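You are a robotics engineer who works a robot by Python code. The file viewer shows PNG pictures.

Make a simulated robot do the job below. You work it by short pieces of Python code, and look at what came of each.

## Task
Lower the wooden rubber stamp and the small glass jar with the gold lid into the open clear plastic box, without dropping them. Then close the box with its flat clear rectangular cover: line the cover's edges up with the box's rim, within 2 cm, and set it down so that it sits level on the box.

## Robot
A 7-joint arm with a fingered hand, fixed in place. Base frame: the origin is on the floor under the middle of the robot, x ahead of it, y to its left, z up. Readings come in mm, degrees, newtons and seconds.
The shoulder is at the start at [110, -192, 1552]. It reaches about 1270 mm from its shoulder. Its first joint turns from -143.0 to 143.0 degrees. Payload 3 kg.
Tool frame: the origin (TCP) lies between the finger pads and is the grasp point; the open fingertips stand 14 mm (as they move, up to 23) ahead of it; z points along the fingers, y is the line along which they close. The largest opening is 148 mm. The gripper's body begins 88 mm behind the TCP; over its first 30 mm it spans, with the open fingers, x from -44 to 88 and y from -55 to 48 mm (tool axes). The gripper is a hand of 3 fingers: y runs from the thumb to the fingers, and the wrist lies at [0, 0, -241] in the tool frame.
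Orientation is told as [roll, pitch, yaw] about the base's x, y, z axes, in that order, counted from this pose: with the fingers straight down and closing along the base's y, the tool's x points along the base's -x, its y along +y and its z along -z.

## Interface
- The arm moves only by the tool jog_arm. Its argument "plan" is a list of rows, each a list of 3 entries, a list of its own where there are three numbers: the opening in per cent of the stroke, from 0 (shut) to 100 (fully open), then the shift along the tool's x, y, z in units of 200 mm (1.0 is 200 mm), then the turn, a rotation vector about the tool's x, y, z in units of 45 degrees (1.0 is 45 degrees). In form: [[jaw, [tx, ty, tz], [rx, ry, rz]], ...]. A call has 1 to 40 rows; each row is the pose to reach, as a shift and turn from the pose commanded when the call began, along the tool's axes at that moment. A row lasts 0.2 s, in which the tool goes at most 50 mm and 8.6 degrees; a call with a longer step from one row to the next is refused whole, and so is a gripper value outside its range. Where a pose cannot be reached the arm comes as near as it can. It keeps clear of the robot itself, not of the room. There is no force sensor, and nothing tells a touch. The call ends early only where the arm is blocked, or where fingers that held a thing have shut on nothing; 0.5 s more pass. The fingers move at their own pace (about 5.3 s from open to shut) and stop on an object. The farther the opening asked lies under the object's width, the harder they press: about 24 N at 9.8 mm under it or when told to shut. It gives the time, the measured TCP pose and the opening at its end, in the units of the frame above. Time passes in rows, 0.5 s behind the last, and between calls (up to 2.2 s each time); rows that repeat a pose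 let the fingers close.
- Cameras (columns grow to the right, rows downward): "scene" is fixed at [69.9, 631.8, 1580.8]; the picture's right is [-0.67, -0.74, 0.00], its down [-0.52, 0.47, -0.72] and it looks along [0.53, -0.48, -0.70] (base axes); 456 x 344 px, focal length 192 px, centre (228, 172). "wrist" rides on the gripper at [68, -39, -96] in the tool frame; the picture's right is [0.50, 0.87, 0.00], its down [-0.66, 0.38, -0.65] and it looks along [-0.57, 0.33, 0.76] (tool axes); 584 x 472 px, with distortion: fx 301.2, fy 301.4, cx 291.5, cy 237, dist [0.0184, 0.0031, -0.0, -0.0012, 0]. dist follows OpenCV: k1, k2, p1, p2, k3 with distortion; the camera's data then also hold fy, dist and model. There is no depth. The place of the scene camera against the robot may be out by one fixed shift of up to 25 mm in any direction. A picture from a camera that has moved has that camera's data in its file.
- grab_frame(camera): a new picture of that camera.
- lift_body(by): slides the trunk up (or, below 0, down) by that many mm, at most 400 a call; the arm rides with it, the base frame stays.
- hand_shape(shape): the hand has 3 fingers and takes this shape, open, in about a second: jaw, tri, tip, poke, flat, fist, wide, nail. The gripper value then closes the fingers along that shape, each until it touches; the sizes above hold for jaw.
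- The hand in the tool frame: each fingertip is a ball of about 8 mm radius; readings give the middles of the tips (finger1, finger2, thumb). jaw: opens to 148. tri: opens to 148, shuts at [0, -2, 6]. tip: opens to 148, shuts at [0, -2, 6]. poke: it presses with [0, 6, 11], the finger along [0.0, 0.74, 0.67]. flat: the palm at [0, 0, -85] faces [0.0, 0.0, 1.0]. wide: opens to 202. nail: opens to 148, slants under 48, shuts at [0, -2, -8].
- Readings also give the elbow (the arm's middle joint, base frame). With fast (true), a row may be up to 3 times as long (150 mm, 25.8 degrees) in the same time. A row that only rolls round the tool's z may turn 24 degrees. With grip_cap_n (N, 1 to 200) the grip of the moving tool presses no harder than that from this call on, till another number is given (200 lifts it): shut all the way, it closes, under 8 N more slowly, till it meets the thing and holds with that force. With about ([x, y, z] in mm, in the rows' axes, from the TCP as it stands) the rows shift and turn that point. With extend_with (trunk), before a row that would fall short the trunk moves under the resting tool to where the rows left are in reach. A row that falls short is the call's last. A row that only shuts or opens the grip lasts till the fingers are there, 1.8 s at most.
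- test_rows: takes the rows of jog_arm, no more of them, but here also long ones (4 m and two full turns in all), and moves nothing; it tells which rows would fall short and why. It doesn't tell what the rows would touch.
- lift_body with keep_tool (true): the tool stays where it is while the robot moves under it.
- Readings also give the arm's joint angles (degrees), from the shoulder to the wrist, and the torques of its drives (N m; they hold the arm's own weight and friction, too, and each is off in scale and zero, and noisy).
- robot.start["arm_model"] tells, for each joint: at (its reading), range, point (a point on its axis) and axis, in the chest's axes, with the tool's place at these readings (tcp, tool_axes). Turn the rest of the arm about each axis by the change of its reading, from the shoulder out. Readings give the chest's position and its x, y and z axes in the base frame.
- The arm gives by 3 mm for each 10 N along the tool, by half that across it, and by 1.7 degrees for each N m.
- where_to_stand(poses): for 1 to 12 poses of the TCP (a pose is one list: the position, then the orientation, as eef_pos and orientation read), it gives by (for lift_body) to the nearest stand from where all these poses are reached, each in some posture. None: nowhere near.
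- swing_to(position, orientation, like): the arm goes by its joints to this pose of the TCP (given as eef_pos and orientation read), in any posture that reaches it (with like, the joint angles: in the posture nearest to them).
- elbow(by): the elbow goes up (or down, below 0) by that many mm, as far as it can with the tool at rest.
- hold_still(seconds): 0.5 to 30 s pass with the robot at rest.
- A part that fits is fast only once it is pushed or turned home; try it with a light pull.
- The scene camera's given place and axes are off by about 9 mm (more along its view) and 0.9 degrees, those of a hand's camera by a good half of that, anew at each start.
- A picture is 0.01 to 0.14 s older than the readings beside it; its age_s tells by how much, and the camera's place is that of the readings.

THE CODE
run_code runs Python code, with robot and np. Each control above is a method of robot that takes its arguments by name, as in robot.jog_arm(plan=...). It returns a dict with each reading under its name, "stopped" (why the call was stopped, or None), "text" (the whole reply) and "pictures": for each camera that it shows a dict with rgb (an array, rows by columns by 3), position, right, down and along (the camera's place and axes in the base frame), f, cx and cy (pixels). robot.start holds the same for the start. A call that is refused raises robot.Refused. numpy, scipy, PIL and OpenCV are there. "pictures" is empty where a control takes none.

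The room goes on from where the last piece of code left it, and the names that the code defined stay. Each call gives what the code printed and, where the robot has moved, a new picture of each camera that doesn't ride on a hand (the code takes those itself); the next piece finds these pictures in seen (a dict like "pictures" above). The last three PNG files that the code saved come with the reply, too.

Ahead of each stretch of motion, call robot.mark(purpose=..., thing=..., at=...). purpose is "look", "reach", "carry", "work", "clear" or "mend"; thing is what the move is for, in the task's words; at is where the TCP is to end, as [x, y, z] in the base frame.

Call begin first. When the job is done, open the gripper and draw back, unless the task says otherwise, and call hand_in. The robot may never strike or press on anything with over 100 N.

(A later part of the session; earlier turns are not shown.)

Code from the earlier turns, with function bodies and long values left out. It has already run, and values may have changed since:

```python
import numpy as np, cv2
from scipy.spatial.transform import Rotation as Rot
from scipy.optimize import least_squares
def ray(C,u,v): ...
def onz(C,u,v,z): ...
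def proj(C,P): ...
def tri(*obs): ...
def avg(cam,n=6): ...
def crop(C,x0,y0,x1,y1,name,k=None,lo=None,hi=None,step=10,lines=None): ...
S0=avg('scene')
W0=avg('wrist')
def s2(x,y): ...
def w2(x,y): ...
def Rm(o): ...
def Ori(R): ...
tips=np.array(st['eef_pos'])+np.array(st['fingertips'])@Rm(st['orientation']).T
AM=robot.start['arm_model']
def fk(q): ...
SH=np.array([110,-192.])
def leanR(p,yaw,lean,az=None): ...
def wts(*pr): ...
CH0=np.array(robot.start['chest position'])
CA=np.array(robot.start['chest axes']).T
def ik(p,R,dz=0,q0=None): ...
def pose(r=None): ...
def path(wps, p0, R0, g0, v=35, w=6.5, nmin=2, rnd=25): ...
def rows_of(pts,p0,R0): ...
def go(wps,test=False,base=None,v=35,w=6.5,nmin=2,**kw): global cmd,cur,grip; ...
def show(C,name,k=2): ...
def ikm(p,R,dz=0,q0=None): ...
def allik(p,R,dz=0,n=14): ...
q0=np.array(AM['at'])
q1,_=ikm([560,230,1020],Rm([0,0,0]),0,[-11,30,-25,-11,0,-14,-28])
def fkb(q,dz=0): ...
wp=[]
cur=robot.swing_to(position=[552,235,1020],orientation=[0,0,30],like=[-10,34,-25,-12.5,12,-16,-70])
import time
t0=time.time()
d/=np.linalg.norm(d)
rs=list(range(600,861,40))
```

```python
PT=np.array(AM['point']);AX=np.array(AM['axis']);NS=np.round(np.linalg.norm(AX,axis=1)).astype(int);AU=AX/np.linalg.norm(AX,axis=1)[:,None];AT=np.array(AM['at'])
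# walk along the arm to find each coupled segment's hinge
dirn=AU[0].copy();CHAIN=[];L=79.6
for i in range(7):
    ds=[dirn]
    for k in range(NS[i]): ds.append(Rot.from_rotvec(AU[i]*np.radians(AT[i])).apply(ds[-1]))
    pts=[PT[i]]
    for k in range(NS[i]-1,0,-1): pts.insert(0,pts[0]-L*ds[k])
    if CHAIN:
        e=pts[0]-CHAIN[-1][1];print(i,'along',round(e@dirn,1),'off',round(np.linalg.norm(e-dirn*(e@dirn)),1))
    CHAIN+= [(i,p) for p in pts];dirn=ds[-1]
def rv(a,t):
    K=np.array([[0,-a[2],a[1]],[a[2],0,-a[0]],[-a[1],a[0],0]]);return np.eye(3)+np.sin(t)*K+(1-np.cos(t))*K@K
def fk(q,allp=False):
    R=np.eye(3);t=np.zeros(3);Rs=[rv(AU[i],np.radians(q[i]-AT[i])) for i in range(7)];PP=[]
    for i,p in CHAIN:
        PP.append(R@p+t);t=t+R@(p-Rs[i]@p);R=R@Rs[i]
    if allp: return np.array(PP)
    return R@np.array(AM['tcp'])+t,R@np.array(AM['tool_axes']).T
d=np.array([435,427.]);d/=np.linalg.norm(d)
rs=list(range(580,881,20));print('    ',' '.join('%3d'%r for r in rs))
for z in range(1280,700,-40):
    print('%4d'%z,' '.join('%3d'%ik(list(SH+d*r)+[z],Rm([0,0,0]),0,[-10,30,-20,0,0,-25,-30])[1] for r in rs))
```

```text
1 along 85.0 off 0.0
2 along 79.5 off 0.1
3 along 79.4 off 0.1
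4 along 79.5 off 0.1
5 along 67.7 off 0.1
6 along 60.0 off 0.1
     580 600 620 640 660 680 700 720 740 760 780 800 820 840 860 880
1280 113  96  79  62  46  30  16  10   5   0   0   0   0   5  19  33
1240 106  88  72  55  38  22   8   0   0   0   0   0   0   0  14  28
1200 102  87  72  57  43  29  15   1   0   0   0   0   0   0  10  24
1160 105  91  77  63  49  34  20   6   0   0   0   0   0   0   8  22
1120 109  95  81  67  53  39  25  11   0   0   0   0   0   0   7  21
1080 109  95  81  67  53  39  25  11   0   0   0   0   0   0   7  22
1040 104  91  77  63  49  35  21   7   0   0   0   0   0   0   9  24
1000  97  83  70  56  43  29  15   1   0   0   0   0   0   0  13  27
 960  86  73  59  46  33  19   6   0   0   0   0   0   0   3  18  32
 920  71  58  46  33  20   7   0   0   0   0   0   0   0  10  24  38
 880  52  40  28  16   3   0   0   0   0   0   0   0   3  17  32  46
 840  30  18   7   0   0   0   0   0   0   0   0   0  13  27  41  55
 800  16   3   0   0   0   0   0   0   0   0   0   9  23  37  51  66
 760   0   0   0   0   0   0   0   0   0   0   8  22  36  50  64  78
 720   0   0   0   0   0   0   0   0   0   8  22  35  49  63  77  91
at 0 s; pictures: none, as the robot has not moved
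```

```python
t0=time.time()
for p,dz in (([545,235,920],0),([545,235,980],0),([545,235,920],100),([545,235,920],150),([545,420,920],100),([545,420,920],0),([545,420,1020],0)):
    print(p,dz);allik(p,Rm([0,0,0]),dz,n=20)
print('jar');allik([755,470,920],leanR([755,470],0,21),-200);
print('cover');allik([860,313,875],leanR([860,313],0,14),-230);
print(time.time()-t0)
```

```text
[545, 235, 920] 0
   [-70.5   9.   33.6  22.4  67.  -39.  -19.8] 0.1
   [-18.5   9.1 -33.6  22.4 113.   39.  108.9] 0.1
   [-18.5   9.  -33.6  22.4 -67.  -39.  -71.1] 0.1
   [ -70.5    9.    33.6   22.4 -113.    39.   160.2] 0.1
[545, 235, 980] 0
[545, 235, 920] 100
   [-71.5   7.6  28.2  20.6  54.  -36.2 -25. ] 0.0
   [-17.4   7.6 -28.2  20.6 -54.1 -36.1 -65.9] 0.0
   [ -72.6    7.5   28.9   20.4 -124.8   35.9  155.1] 0.0
   [-16.1   7.5 -29.1  20.3 124.5  35.8 114. ] 0.0
   [ 94.7  -6.  -36.  -17.   66.9  33.4 154.1] 1.5
[545, 235, 920] 150
   [ -2.2  32.7 -34.  -15.1  13.7 -11.1 -31.5] 0.1
   [-15.1   7.2 -26.4  18.8 -49.3 -34.1 -62.8] 0.0
   [-73.8   7.2  26.3  18.8  49.1 -34.1 -28.2] 0.0
   [-12.5   7.  -28.1  18.2 127.9  33.6 117. ] 0.0
   [-86.6  32.7  33.9 -15.2 -14.  -11.1 -59.1] 0.1
[545, 420, 920] 100
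   [-86.9  25.8  21.   -2.6   9.  -23.4 -47.5] 0.0
   [-25.7  19.5 -19.3   6.5 161.1  30.1 149.7] 0.0
   [-21.9  25.3 -21.3  -2.  -10.  -23.9 -23.3] 0.0
   [ 96.  -19.6 -19.5  -6.3  18.9  30.  139.3] 0.0
   [ -86.2   20.4   20.6    4.9 -161.5   29.1  137.8] 0.0
[545, 420, 920] 0
   [-97.2  29.2  28.7  -3.    2.1 -25.5 -50.6] 0.0
   [-11.6  28.7 -28.9  -2.4  -3.5 -26.1 -20.1] 0.0
   [ 86.4 -20.2 -27.1  -7.8  24.   34.  138.5] 0.0
   [-19.   19.4 -25.5   9.5 154.9  35.  148.5] 0.0
[545, 420, 1020] 0
   [ -96.4   21.9   30.3    9.5 -157.1   37.9  137.8] 0.0
   [ -5.3  29.8 -33.    0.7  -0.4 -30.8 -18.7] 0.1
   [-104.    30.    33.     0.6    0.1  -30.7  -52. ] 0.1
   [-15.8  21.2 -29.   10.8 155.2  38.8 149.3] 0.0
   [-98.6  35.8  31.4  -5.7 164.   25.3 130.9] 0.1
   [ -11.7   36.3  -31.1   -6.4 -162.6   24.8  157.6] 0.1
jar
   [-68.6  28.6  15.8   5.3   5.2 -29.  -51.9] 0.0
   [-22.8  28.7 -15.9   5.3  -5.1 -28.9 -36.4] 0.0
cover
   [-51.5  29.8  12.    3.7   1.9 -30.1 -62.3] 0.0
   [-16.5  29.8 -12.    3.7  -1.9 -30.  -49.7] 0.0
8.995473384857178
at 0 s; pictures: none, as the robot has not moved
```

```python
R30=Rm([0,0,30])
wp=[([722,215,1160],Rm([0,0,15]),72),([670,290,1075],R30,45),([670,290,925],R30,45),([552,238,860],R30,40),([545,235,770],R30,35),([545,235,870],R30,35),([545,420,870],R30,35),([545,420,770],R30,35)]
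go(wp,test=True);
```

```text
37 rows would fall short: row 21, 22, 23, 26, 27, 28, 29 (row 21: joint 2, 3 at its end (1 is at the shoulder); short by 19.0 mm and 0.0 degrees; another posture of the arm reaches the last pose; with extend_with the robot looks for a place from which the rows are in reach)
fingertips at the last pose, as now bent (base frame): [[463.0, 420.0, 764.0], [586.0, 491.0, 764.0], [586.0, 349.0, 764.0]]
at 0 s; pictures: scene
```

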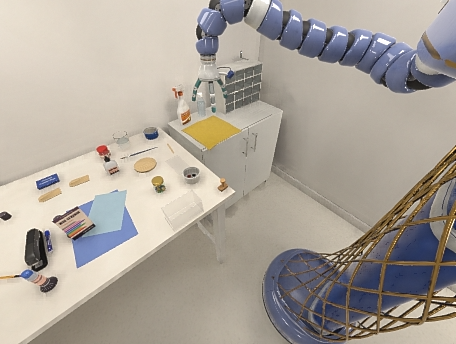

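```python
robot.mark(purpose='reach',thing='wooden rubber stamp',at=[545,235,920])
go([([715,220,1160],Rm([0,0,15]),70),([640,318,1075],R30,38)])
W1=avg('wrist');P1=pose();T1=cur;show(W1,'w.png');S1=avg('scene',2);crop(S1,160,70,250,170,'a.png')
```

```text
16 rows
t: 3.9
eef_pos: [641.3, 318.7, 1074.0]
orientation: [0.0, 0.0, 30.1]
gripper_width: 54.9
shape: jaw
fingertips: [[30.8, 17.2, 6.1], [-30.2, 18.0, 6.4], [-0.1, -35.2, 6.2]]
joint angles: [11.0, 31.2, -36.5, 2.4, 3.4, -33.5, -57.4]
joint torques: [-0.01, 12.66, 0.75, 4.93, 0.05, 0.0, -0.04]
elbow: [518.7, 85.8, 1387.3]
joints allow a turn about the tool's z of: [230.0, -110.0]
trunk travel left (down, up): [-670.0, 220.0]
chest position: [2.0, -0.7, 1456.5]
chest axes: [[1.0, 0.0, -0.0019], [0.0, 1.0, 0.0002], [0.0019, -0.0002, 1.0]]
a.png k 11 origin 160 70
at 4 s; pictures: scene, w.png, a.png
```

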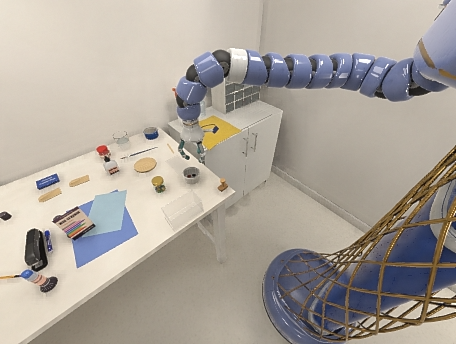

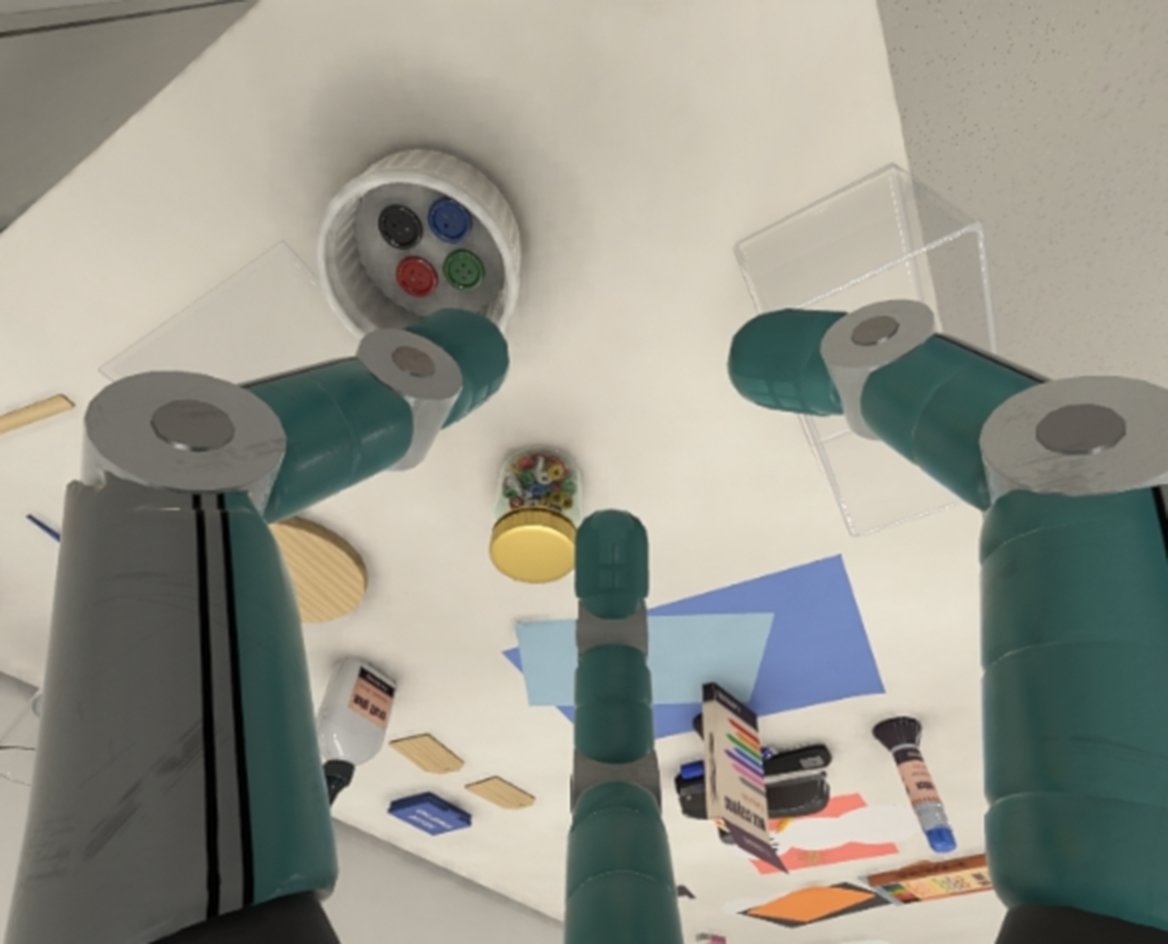

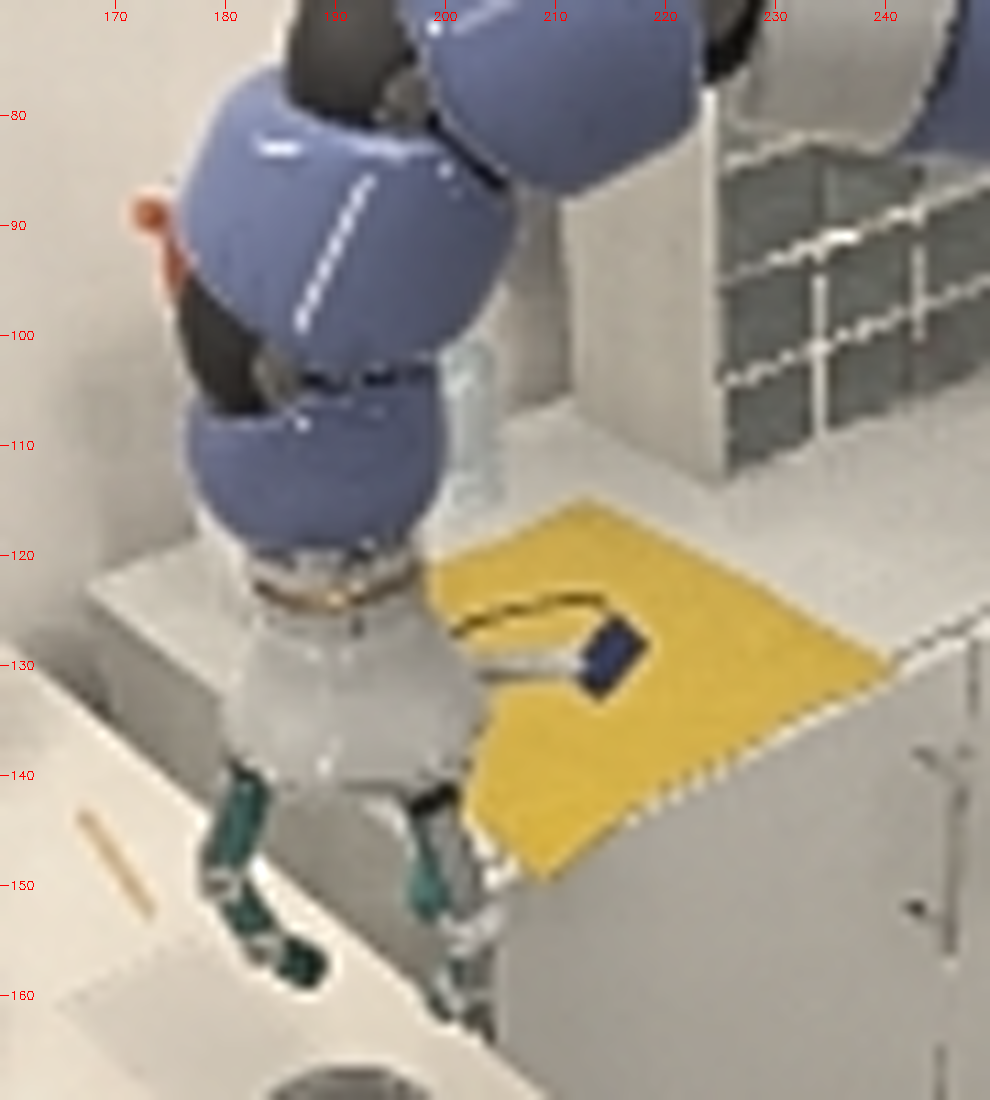

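```python
crop(W1,350,70,510,280,'a.png',lo=90,hi=240,k=6)
crop(W1,150,65,330,300,'b.png',k=5)
crop(W0,350,60,500,230,'c.png',k=7)
```

```text
a.png k 6 origin 350 70
b.png k 5 origin 150 65
c.png k 7 origin 350 60
at 4 s; pictures: a.png, b.png, c.png
```

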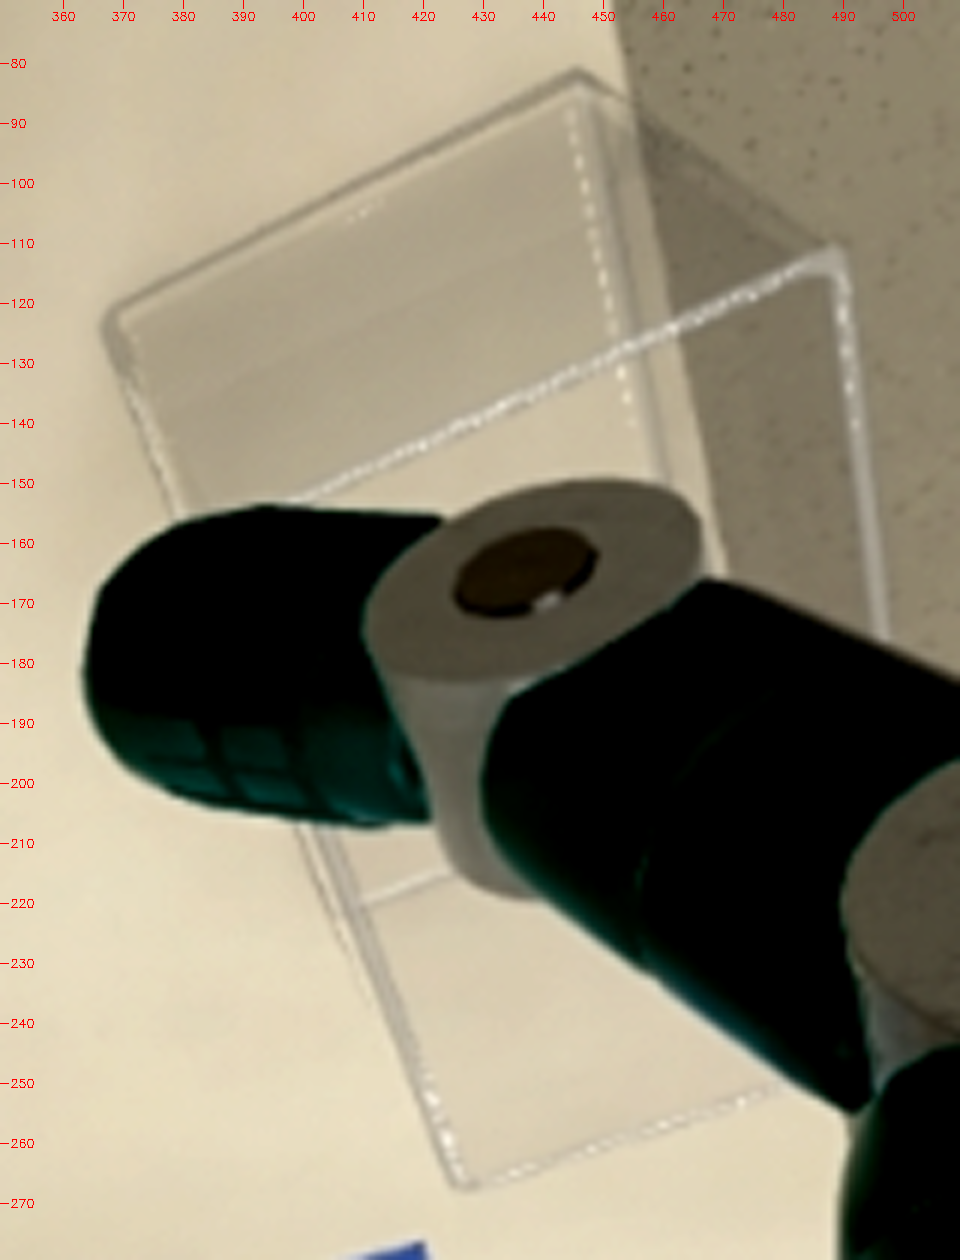

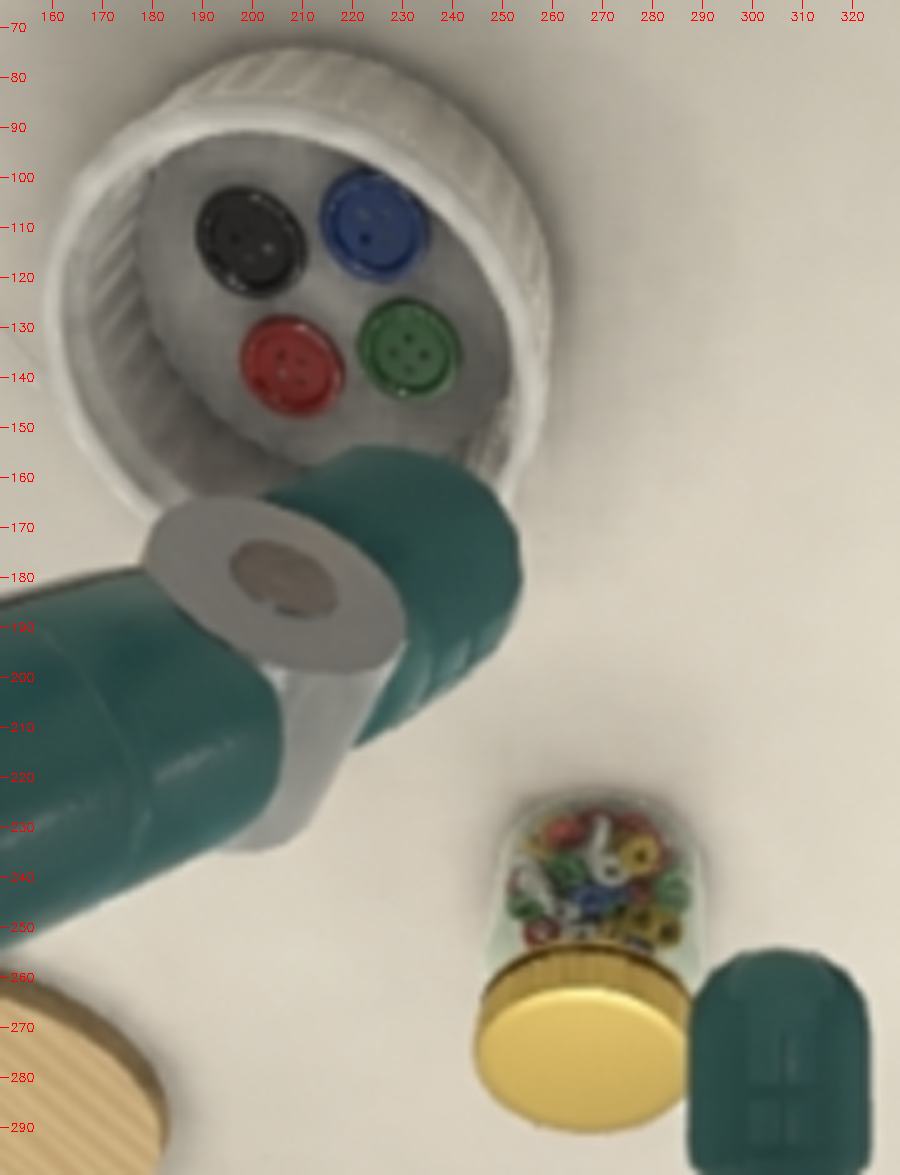

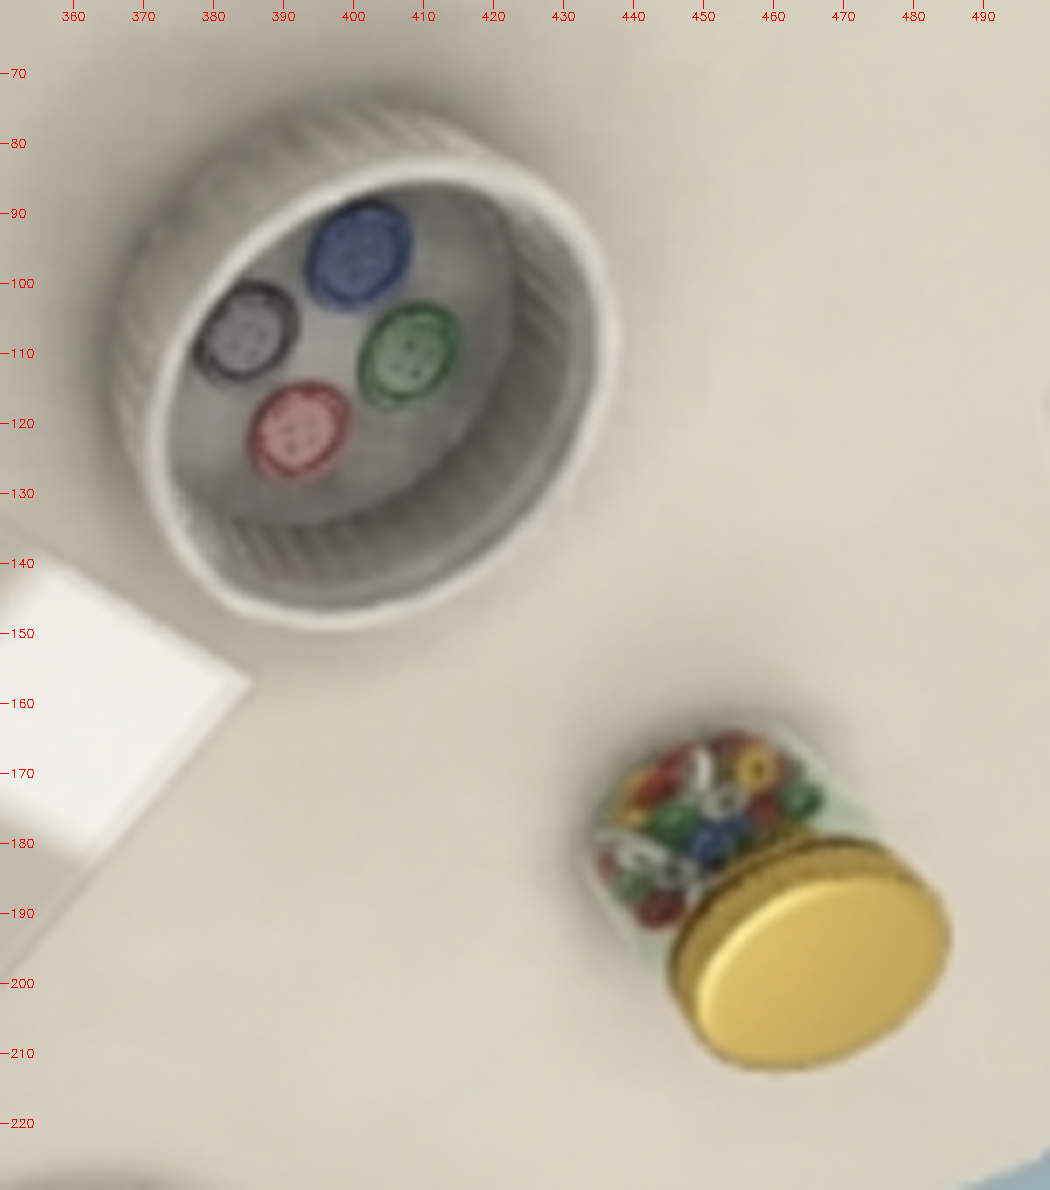

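```python
crop(W1,0,105,180,285,'a.png',lo=120,hi=240,k=6)
crop(W1,180,265,460,430,'b.png',k=5)
crop(W0,240,200,540,380,'c.png',k=5)
```

```text
a.png k 6 origin 0 105
b.png k 5 origin 180 265
c.png k 5 origin 240 200
at 4 s; pictures: a.png, b.png, c.png
```

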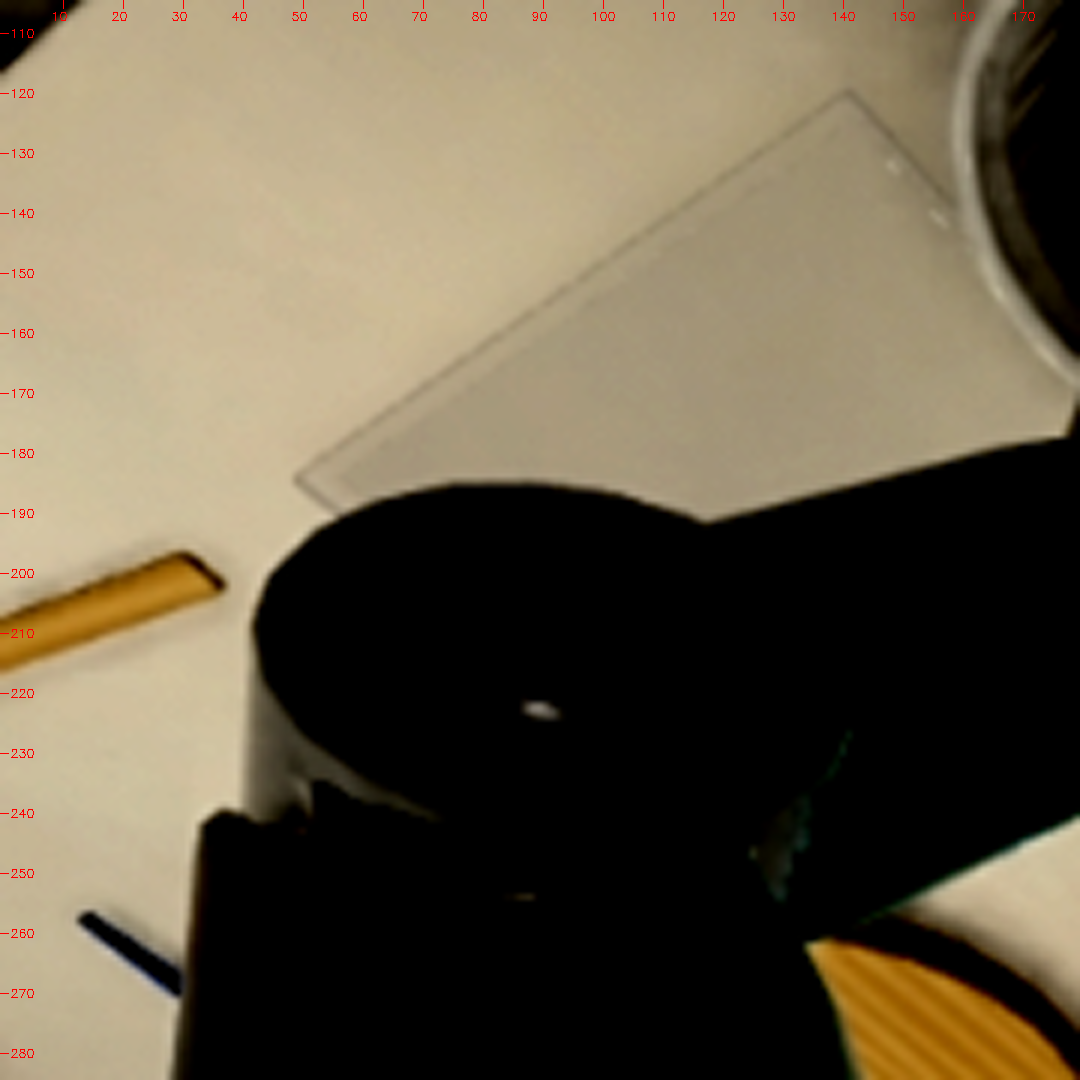

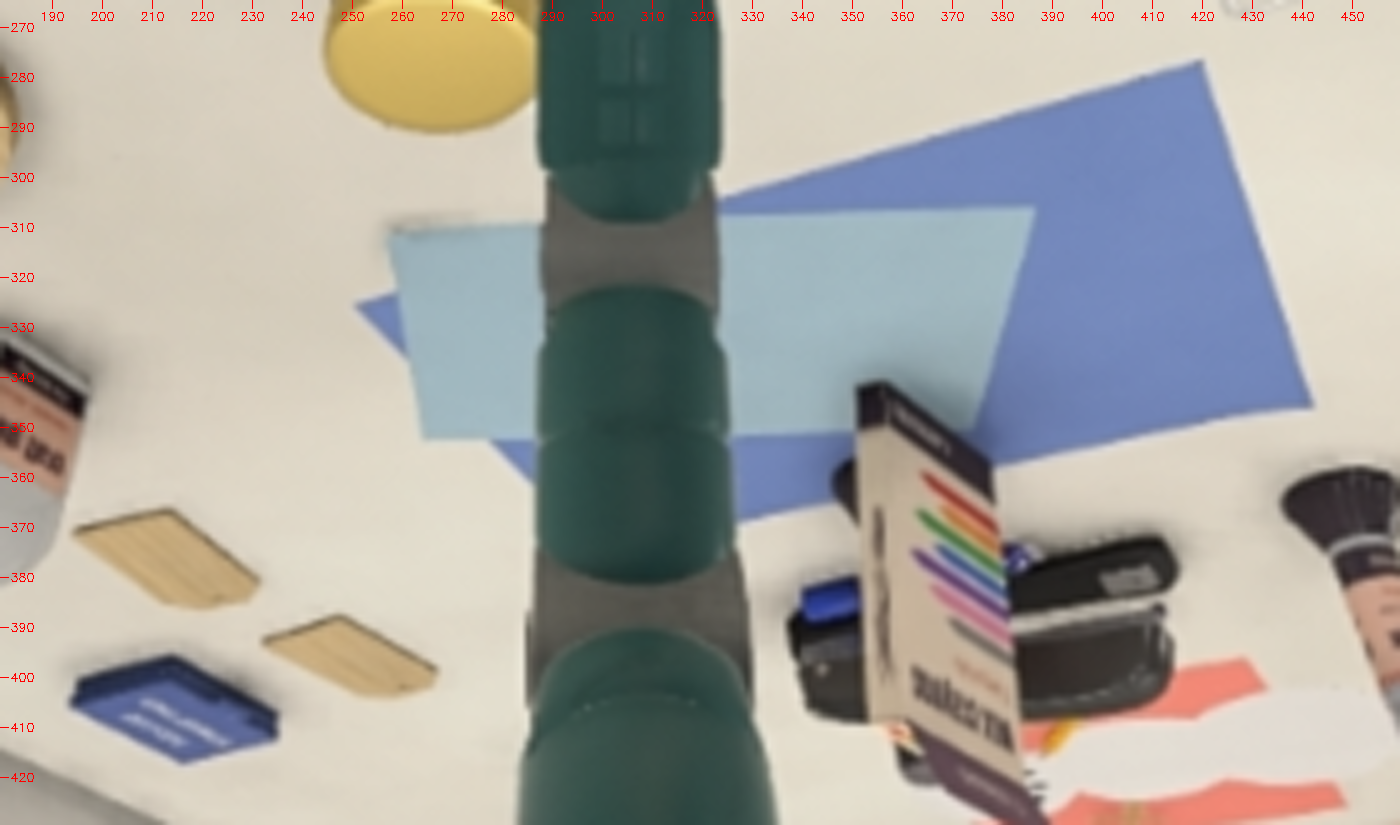

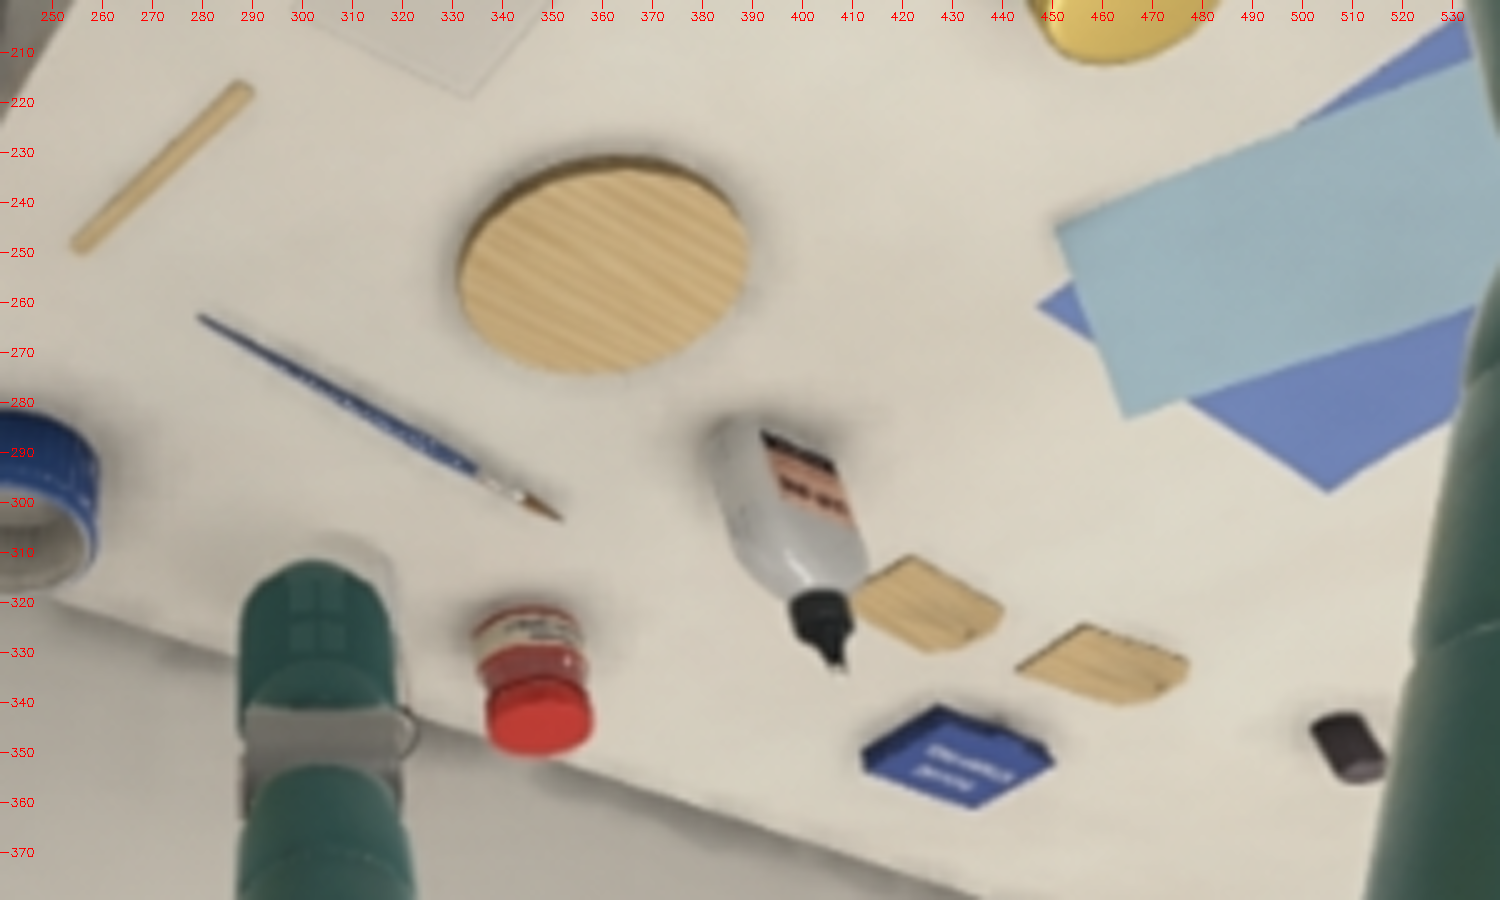

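```python
def px(x0,y0,k): return lambda x,y:(x0+x/k-.5,y0+y/k-.5)
a1=px(350,70,6);b1=px(150,65,5);c0=px(350,60,7);d1=px(0,105,6);e1=px(180,265,5);f0=px(240,200,5);s8=px(100,110,8);s3=px(0,0,3);ww=px(0,0,2)
VIEWS={'W0':(W0,pose(robot.start)),'W1':(W1,P1)}
OBS={
'black':{'W0':c0(247,332),'W1':b1(251,241)},'blue':{'W0':c0(359,254),'W1':b1(375,225)},'red':{'W0':c0(299,430),'W1':b1(292,366)},'green':{'W0':c0(409,355),'W1':b1(409,350)},
'bead':{'W0':c0(757,767),'W1':b1(641,855)},
'lid':{'W0':c0(822,972),'W1':b1(587,1060),'S':s8(461,563)},
'covA':{'W0':(347.2,131.8),'W1':d1(850,90)},'covD':{'W0':(297.6,201.5),'W1':d1(294,481),'S':s8(620,360)},'covC':{'W0':(333.2,219.5),'S':s8(521,411)},
'stick':{'W0':f0(247,85),'W1':d1(207,568),'S':s8(590,347)},'brush':{'W0':f0(197,317),'W1':d1(82,915),'S':s8(462,298)},
'lb1':{'W0':f0(1054,230),'W1':e1(389,234),'S':s8(215,640)},'T_lb2':{'W0':f0(1126,419),'W1':e1(423,439)},'T_db1':{'W0':f0(1035,305),'W1':e1(354,305),'S':s8(138,635)},
'T_db2':{'W1':e1(1203,59),'S':s8(306,990)},'T_db3':{'W1':e1(1314,407),'S':s3(231,804)},'T_lb3':{'W1':e1(1036,206),'S':s8(166,958)},
'tag1':{'W0':f0(911,556),'W1':e1(170,510)},'tag2':{'W0':f0(1084,625),'W1':e1(340,616)},'tag3':{'W0':f0(1015,669),'W1':e1(262,642)},
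'ink1':{'W0':f0(974,809),'W1':e1(184,764)},'ink2':{'W0':f0(1055,762),'W1':e1(278,738)},
'T_corner':{'W0':ww(390,603),'S':s8(468,135)},
'T_box1':{'W0':(511,46),'W1':a1(103,312)},'boxtop1':{'W0':(551.8,58.8),'S':(191.2,188.8)},'T_box2':{'W1':a1(578,68),'S':(203.6,211)},'boxtop2':{'W1':a1(845,245),'S':(201.3,200)},'boxtop4':{'W1':a1(452,1194),'S':(160.7,207.5)},
}
FD={'f1':np.array([.866,.5,0]),'f2':np.array([-.866,.5,0]),'th':np.array([0,-1.,0])}
FN={'f1':np.array([.5,-.866,0]),'th':np.array([1.,0,0])}
HUB={'W0':(81.8,{('th','D'):(68.7,119.6),('th','P'):(49.5,210),('f1','D'):(563,120.7)}),'W1':(35.2,{('th','D'):(206.3,180.3),('th','P'):(96,212.5),('f1','D'):(437.2,164.7),('f1','P'):(540,214.2)})}
F2C=[(302.6,313),(303.7,340),(305.3,258),(305.4,290),(306,335),(307.3,395),(309,425),(311.5,468)]
SKN=[(tips[0],(213.2,109.8)),(tips[1],(193.3,98.6)),(tips[2],(225,96))]
p_,R_=pose(robot.start)
CT=R_.T@(W0['position']-p_);CR=R_.T@np.array([W0['right'],W0['down'],W0['along']]).T
print(CT,P1[1].T@(W1['position']-P1[0]));print(CR*100);print(100*P1[1].T@np.array([W1['right'],W1['down'],W1['along']]).T)
def mk(C,pos,M):
    D=dict(C);D['position']=pos;D['right'],D['down'],D['along']=M.T;return D
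def rr(v): return Rot.from_rotvec(np.radians(v)).as_matrix()
def wcam(C,P,x,e=np.zeros(6)):
    R=rr(e[3:])@P[1];return mk(C,P[0]+e[:3]+R@(CT+x[:3]),R@rr(x[3:6])@CR)
def scam(C,x): return mk(C,S0['position']+x[6:9],rr(x[9:12])@np.array([S0['right'],S0['down'],S0['along']]).T)
def BA(extra=None,verbose=True):
    global X,CAM,PTS,ZT,TC
    names=list(OBS);vn=list(VIEWS);hn=list(HUB)
    c0_={v:wcam(*VIEWS[v],np.zeros(6)) for v in vn};c0_['S']=S0
    P0=[tri(*[(c0_[v],*uv) for v,uv in OBS[n].items()])[0] if len(OBS[n])>1 else onz(c0_[list(OBS[n])[0]],*list(OBS[n].values())[0],870) for n in names]
    x0=np.r_[np.zeros(12),868,8.5,9.5,np.zeros(6*len(vn)),np.ravel([[HUB[h][0]+10,-12,70,-40] for h in hn]),np.ravel(P0)]
    i1=15+6*len(vn);i2=i1+4*len(hn)
    def un(x):
        cam={v:wcam(*VIEWS[v],x,x[15+6*i:21+6*i]) for i,v in enumerate(vn)};cam['S']=scam(S0,x)
        return cam,dict(zip(names,x[i2:].reshape(-1,3))),wcam(W0,(np.zeros(3),np.eye(3)),x)
    byv={v:[n for n in names if v in OBS[n]] for v in vn+['S']};uv={v:np.array([OBS[n][v] for n in byv[v]]) for v in byv}
    def f(x):
        cam,P,tc=un(x);r=[x[:3]/4,x[3:6]/.5,x[6:9]/15,x[9:12]/.9,[(x[13]-8.5)/1,(x[14]-9.5)/1],(x[15:i1].reshape(-1,6)/[.4,.4,.4,.1,.1,.1]).ravel()]
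        for v in byv:
            if byv[v]: r.append(((proj(cam[v],[P[n] for n in byv[v]])-uv[v])/(.6 if v=='S' else .5)).ravel())
        r.append([(P[n][2]-x[12])/.8 for n in names if n.startswith('T_')])
        H=x[i1:i2].reshape(-1,4);l1=[];l2=[]
        for h,hh in zip(hn,H):
            for (fg,j),o in HUB[h][1].items():
                rz,hw=(hh[:2],x[13]) if j=='D' else (hh[2:],x[14])
                r.append((proj(tc,FD[fg]*rz[0]+[0,0,rz[1]]+FN[fg]*hw)[0]-o)/1.)
            l1.append(np.hypot(hh[0]-HUB[h][0],hh[1]-6.1));l2.append(np.hypot(*(hh[:2]-hh[2:])))
        r+= [np.diff(l1)/.3,np.diff(l2)/.2]
        for o in F2C:
            a,d=ray(tc,*o);r.append([((a+d*140)@[.5,.866,0])/.4])
        for p,o in SKN: r.append((proj(cam['S'],p)[0]-o)/.7)
        if extra: r.append(extra(P,x))
        return np.concatenate([np.ravel(a) for a in r])
    s=least_squares(f,x0,loss='soft_l1',f_scale=1.5,max_nfev=40);X=s.x;CAM,PTS,TC=un(X);ZT=X[12]
    sd=np.sqrt(np.diag(np.linalg.pinv(s.jac.T@s.jac)))
    print('cost',round(s.cost,1),len(s.fun)-len(X),'wrist',X[:6].round(2),sd[:6].round(2),'scene',X[6:12],'ZT',round(ZT,1),round(sd[12],1),'hw',X[13:15])
    for h,hh in zip(hn,X[i1:i2].reshape(-1,4)): print(h,HUB[h][0],hh,round(np.hypot(hh[0]-HUB[h][0],hh[1]-6.1),1),round(np.hypot(*(hh[:2]-hh[2:])),1))
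    if verbose:
        for n in names: print(n,PTS[n],{v:round(float(np.linalg.norm(proj(CAM[v],PTS[n])[0]-o)),1) for v,o in OBS[n].items()})
BA()
```

```text
[ 67.8 -38.6 -96.4] [ 69.1 -40.  -96.5]
[[ 50.1 -65.4 -56.8]
 [ 86.6  37.9  32.7]
 [  0.1 -65.5  75.5]]
[[ 50.  -65.6 -56.6]
 [ 86.6  37.7  32.8]
 [ -0.1 -65.4  75.6]]
cost 70.6 69 wrist [-4.5 -4.3  2.6  0.1 -0.3  0.2] [1.1 0.7 3.1 0.2 0.2 0.1] scene [ 7.  -2.6  3.1  0.1 -0.4  0.8] ZT 859.6 4.8 hw [9.6 7.9]
W0 81.8 [ 78.  -15.7  67.  -44.6] 22.1 30.9
W1 35.2 [ 45.9 -13.3  59.9 -40.9] 22.1 30.9
black [737.4 293.3 868.5] {'W0': 0.1, 'W1': 0.1}
blue [714.8 302.9 868.1] {'W0': 0.2, 'W1': 0.1}
red [747.2 316.5 868.2] {'W0': 0.1, 'W1': 0.0}
green [724.3 325.6 868.3] {'W0': 0.1, 'W1': 0.1}
bead [752.4 460.2 874.3] {'W0': 0.0, 'W1': 0.0}
lid [770.4 469.4 929.2] {'W0': 0.2, 'W1': 0.1, 'S': 0.5}
covA [795.2 270.4 862.4] {'W0': 0.1, 'W1': 0.1}
covD [944.6 269.9 864.3] {'W0': 0.5, 'W1': 0.2, 'S': 0.5}
covC [946.9 350.7 862. ] {'W0': 0.1, 'S': 0.2}
stick [985.3 274.2 858.9] {'W0': 0.0, 'W1': 0.0, 'S': 0.1}
brush [1107.1  317.9  859.4] {'W0': 0.1, 'W1': 0.1, 'S': 0.1}
lb1 [881.4 599.5 860.8] {'W0': 0.4, 'W1': 0.3, 'S': 0.4}
T_lb2 [949.6 724.9 859.7] {'W0': 0.3, 'W1': 0.2}
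T_db1 [918.  630.6 859.5] {'W0': 0.2, 'W1': 0.1, 'S': 0.3}
T_db2 [614.7 650.  859.4] {'W1': 0.2, 'S': 0.5}
T_db3 [630.6 872.2 860.3] {'W1': 0.5, 'S': 0.6}
T_lb3 [682.8 697.2 859.3] {'W1': 0.2, 'S': 0.5}
tag1 [1077.8  719.8  859.9] {'W0': 0.1, 'W1': 0.1}
tag2 [1074.7  842.2  861.4] {'W0': 0.2, 'W1': 0.2}
tag3 [1123.6  844.9  862. ] {'W0': 0.1, 'W1': 0.1}
ink1 [1232.6  923.2  875.1] {'W0': 0.1, 'W1': 0.1}
ink2 [1170.4  922.9  873.5] {'W0': 0.0, 'W1': 0.0}
T_corner [1331.7  200.6  859.6] {'W0': 0.1, 'S': 0.3}
T_box1 [600.6 386.4 859.7] {'W0': 0.7, 'W1': 0.5}
boxtop1 [600.9 385.4 943. ] {'W0': 0.0, 'S': 0.3}
T_box2 [523.9 387.5 859.6] {'W1': 0.0, 'S': 0.3}
boxtop2 [522.6 387.6 941.1] {'W1': 0.0, 'S': 0.3}
boxtop4 [605.  533.8 940.6] {'W1': 0.1, 'S': 0.5}
at 4 s; pictures: none, as the robot has not moved
```

```python
def tp(C):
    Rc=Rot.from_matrix(np.array([C['right'],C['down'],C['along']]).T).as_matrix();R=Rot.from_matrix(Rc@CR.T).as_matrix();return C['position']-R@CT,R
def now(): return tp(robot.grab_frame(camera='wrist')['pictures']['wrist'])
VIEWS['W1']=(W1,tp(W1));print(tp(W1)[0],Ori(tp(W1)[1]),now()[0])
BA(extra=lambda P,x:[(x[13]-8.7)/.2,(x[14]-9.9)/.2])
for h in HUB:
    for (fg,j),o in HUB[h][1].items():
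        a,d=ray(TC,*o);hw=X[13] if j=='D' else X[14]
        P=a+d*(hw-a@FN[fg])/(d@FN[fg]);print(h,fg,j,round(P@FD[fg],1),round(P[2],1))
def circ(c,r,n):
    n=np.array(n,float)/np.linalg.norm(n);u=np.cross(n,[.3,.5,.8]);u/=np.linalg.norm(u);v=np.cross(n,u)
    return [np.array(c)+r*(np.cos(t)*u+np.sin(t)*v) for t in np.linspace(0,2*np.pi,49)]
for nm,Wx,T in (('a.png',W0,robot.start),('b.png',W1,T1)):
    D=dict(TC);D['rgb']=Wx['rgb']
    crop(D,0,0,584,472,nm,k=2,step=50,lines=[circ(t,8,np.array(t)-TC['position']) for t in T['fingertips']])
```

```text
[ 640.7  316.8 1073.9] [ 0.1  0.2 30. ] [ 640.7  316.8 1073.9]
cost 72.9 71 wrist [-4.  -4.1  2.3  0.4 -0.3  0.2] [1.1 0.7 3.  0.2 0.2 0.1] scene [12.1 -3.3 -1.9 -0.3 -0.3  0.7] ZT 860.0 4.7 hw [8.7 9.8]
W0 81.8 [ 79.4 -13.8  66.6 -46.1] 20.1 34.7
W1 35.2 [ 47.3  -9.9  59.7 -42.3] 20.0 34.7
black [735.6 289.5 870. ] {'W0': 0.1, 'W1': 0.0}
blue [713.2 299.  869.6] {'W0': 0.1, 'W1': 0.1}
red [745.4 312.5 869.7] {'W0': 0.0, 'W1': 0.0}
green [722.6 321.7 869.7] {'W0': 0.1, 'W1': 0.0}
bead [750.6 455.4 875.2] {'W0': 0.0, 'W1': 0.0}
lid [768.7 464.8 929.7] {'W0': 0.2, 'W1': 0.1, 'S': 0.5}
covA [793.1 266.5 864.2] {'W0': 0.0, 'W1': 0.0}
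covD [941.4 265.9 866.1] {'W0': 0.4, 'W1': 0.2, 'S': 0.5}
covC [943.9 346.3 863.4] {'W0': 0.1, 'S': 0.2}
stick [981.8 270.1 860.8] {'W0': 0.1, 'W1': 0.1, 'S': 0.1}
brush [1102.6  313.3  861.1] {'W0': 0.2, 'W1': 0.1, 'S': 0.2}
lb1 [878.8 593.2 861.2] {'W0': 0.4, 'W1': 0.3, 'S': 0.4}
T_lb2 [945.9 716.6 860. ] {'W0': 0.2, 'W1': 0.2}
T_db1 [914.9 623.9 859.8] {'W0': 0.3, 'W1': 0.1, 'S': 0.4}
T_db2 [614.  643.7 859.8] {'W1': 0.2, 'S': 0.5}
T_db3 [630.  863.2 860.5] {'W1': 0.3, 'S': 0.4}
T_lb3 [681.6 690.2 859.6] {'W1': 0.3, 'S': 0.6}
tag1 [1072.9  711.4  860.1] {'W0': 0.1, 'W1': 0.1}
tag2 [1069.5  832.1  861.3] {'W0': 0.1, 'W1': 0.1}
tag3 [1117.9  834.6  861.9] {'W0': 0.2, 'W1': 0.2}
ink1 [1225.4  911.4  874.6] {'W0': 0.1, 'W1': 0.1}
ink2 [1163.9  911.4  873. ] {'W0': 0.1, 'W1': 0.1}
T_corner [1327.7  197.2  860. ] {'W0': 0.1, 'S': 0.3}
T_box1 [599.5 382.6 860.1] {'W0': 0.7, 'W1': 0.5}
boxtop1 [600.2 381.5 944.1] {'W0': 0.1, 'S': 0.4}
T_box2 [523.1 383.8 860.2] {'W1': 0.1, 'S': 0.5}
boxtop2 [522.3 383.6 942.5] {'W1': 0.0, 'S': 0.4}
boxtop4 [604.3 528.9 941. ] {'W1': 0.1, 'S': 0.4}
W0 th D 79.7 -13.4
W0 th P 66.6 -46.1
W0 f1 D 79.3 -14.0
W1 th D 42.4 -12.3
W1 th P 60.0 -42.5
W1 f1 D 49.7 -9.1
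W1 f1 P 59.3 -42.2
a.png k 2 origin 0 0
b.png k 2 origin 0 0
at 4 s; pictures: a.png, b.png
```

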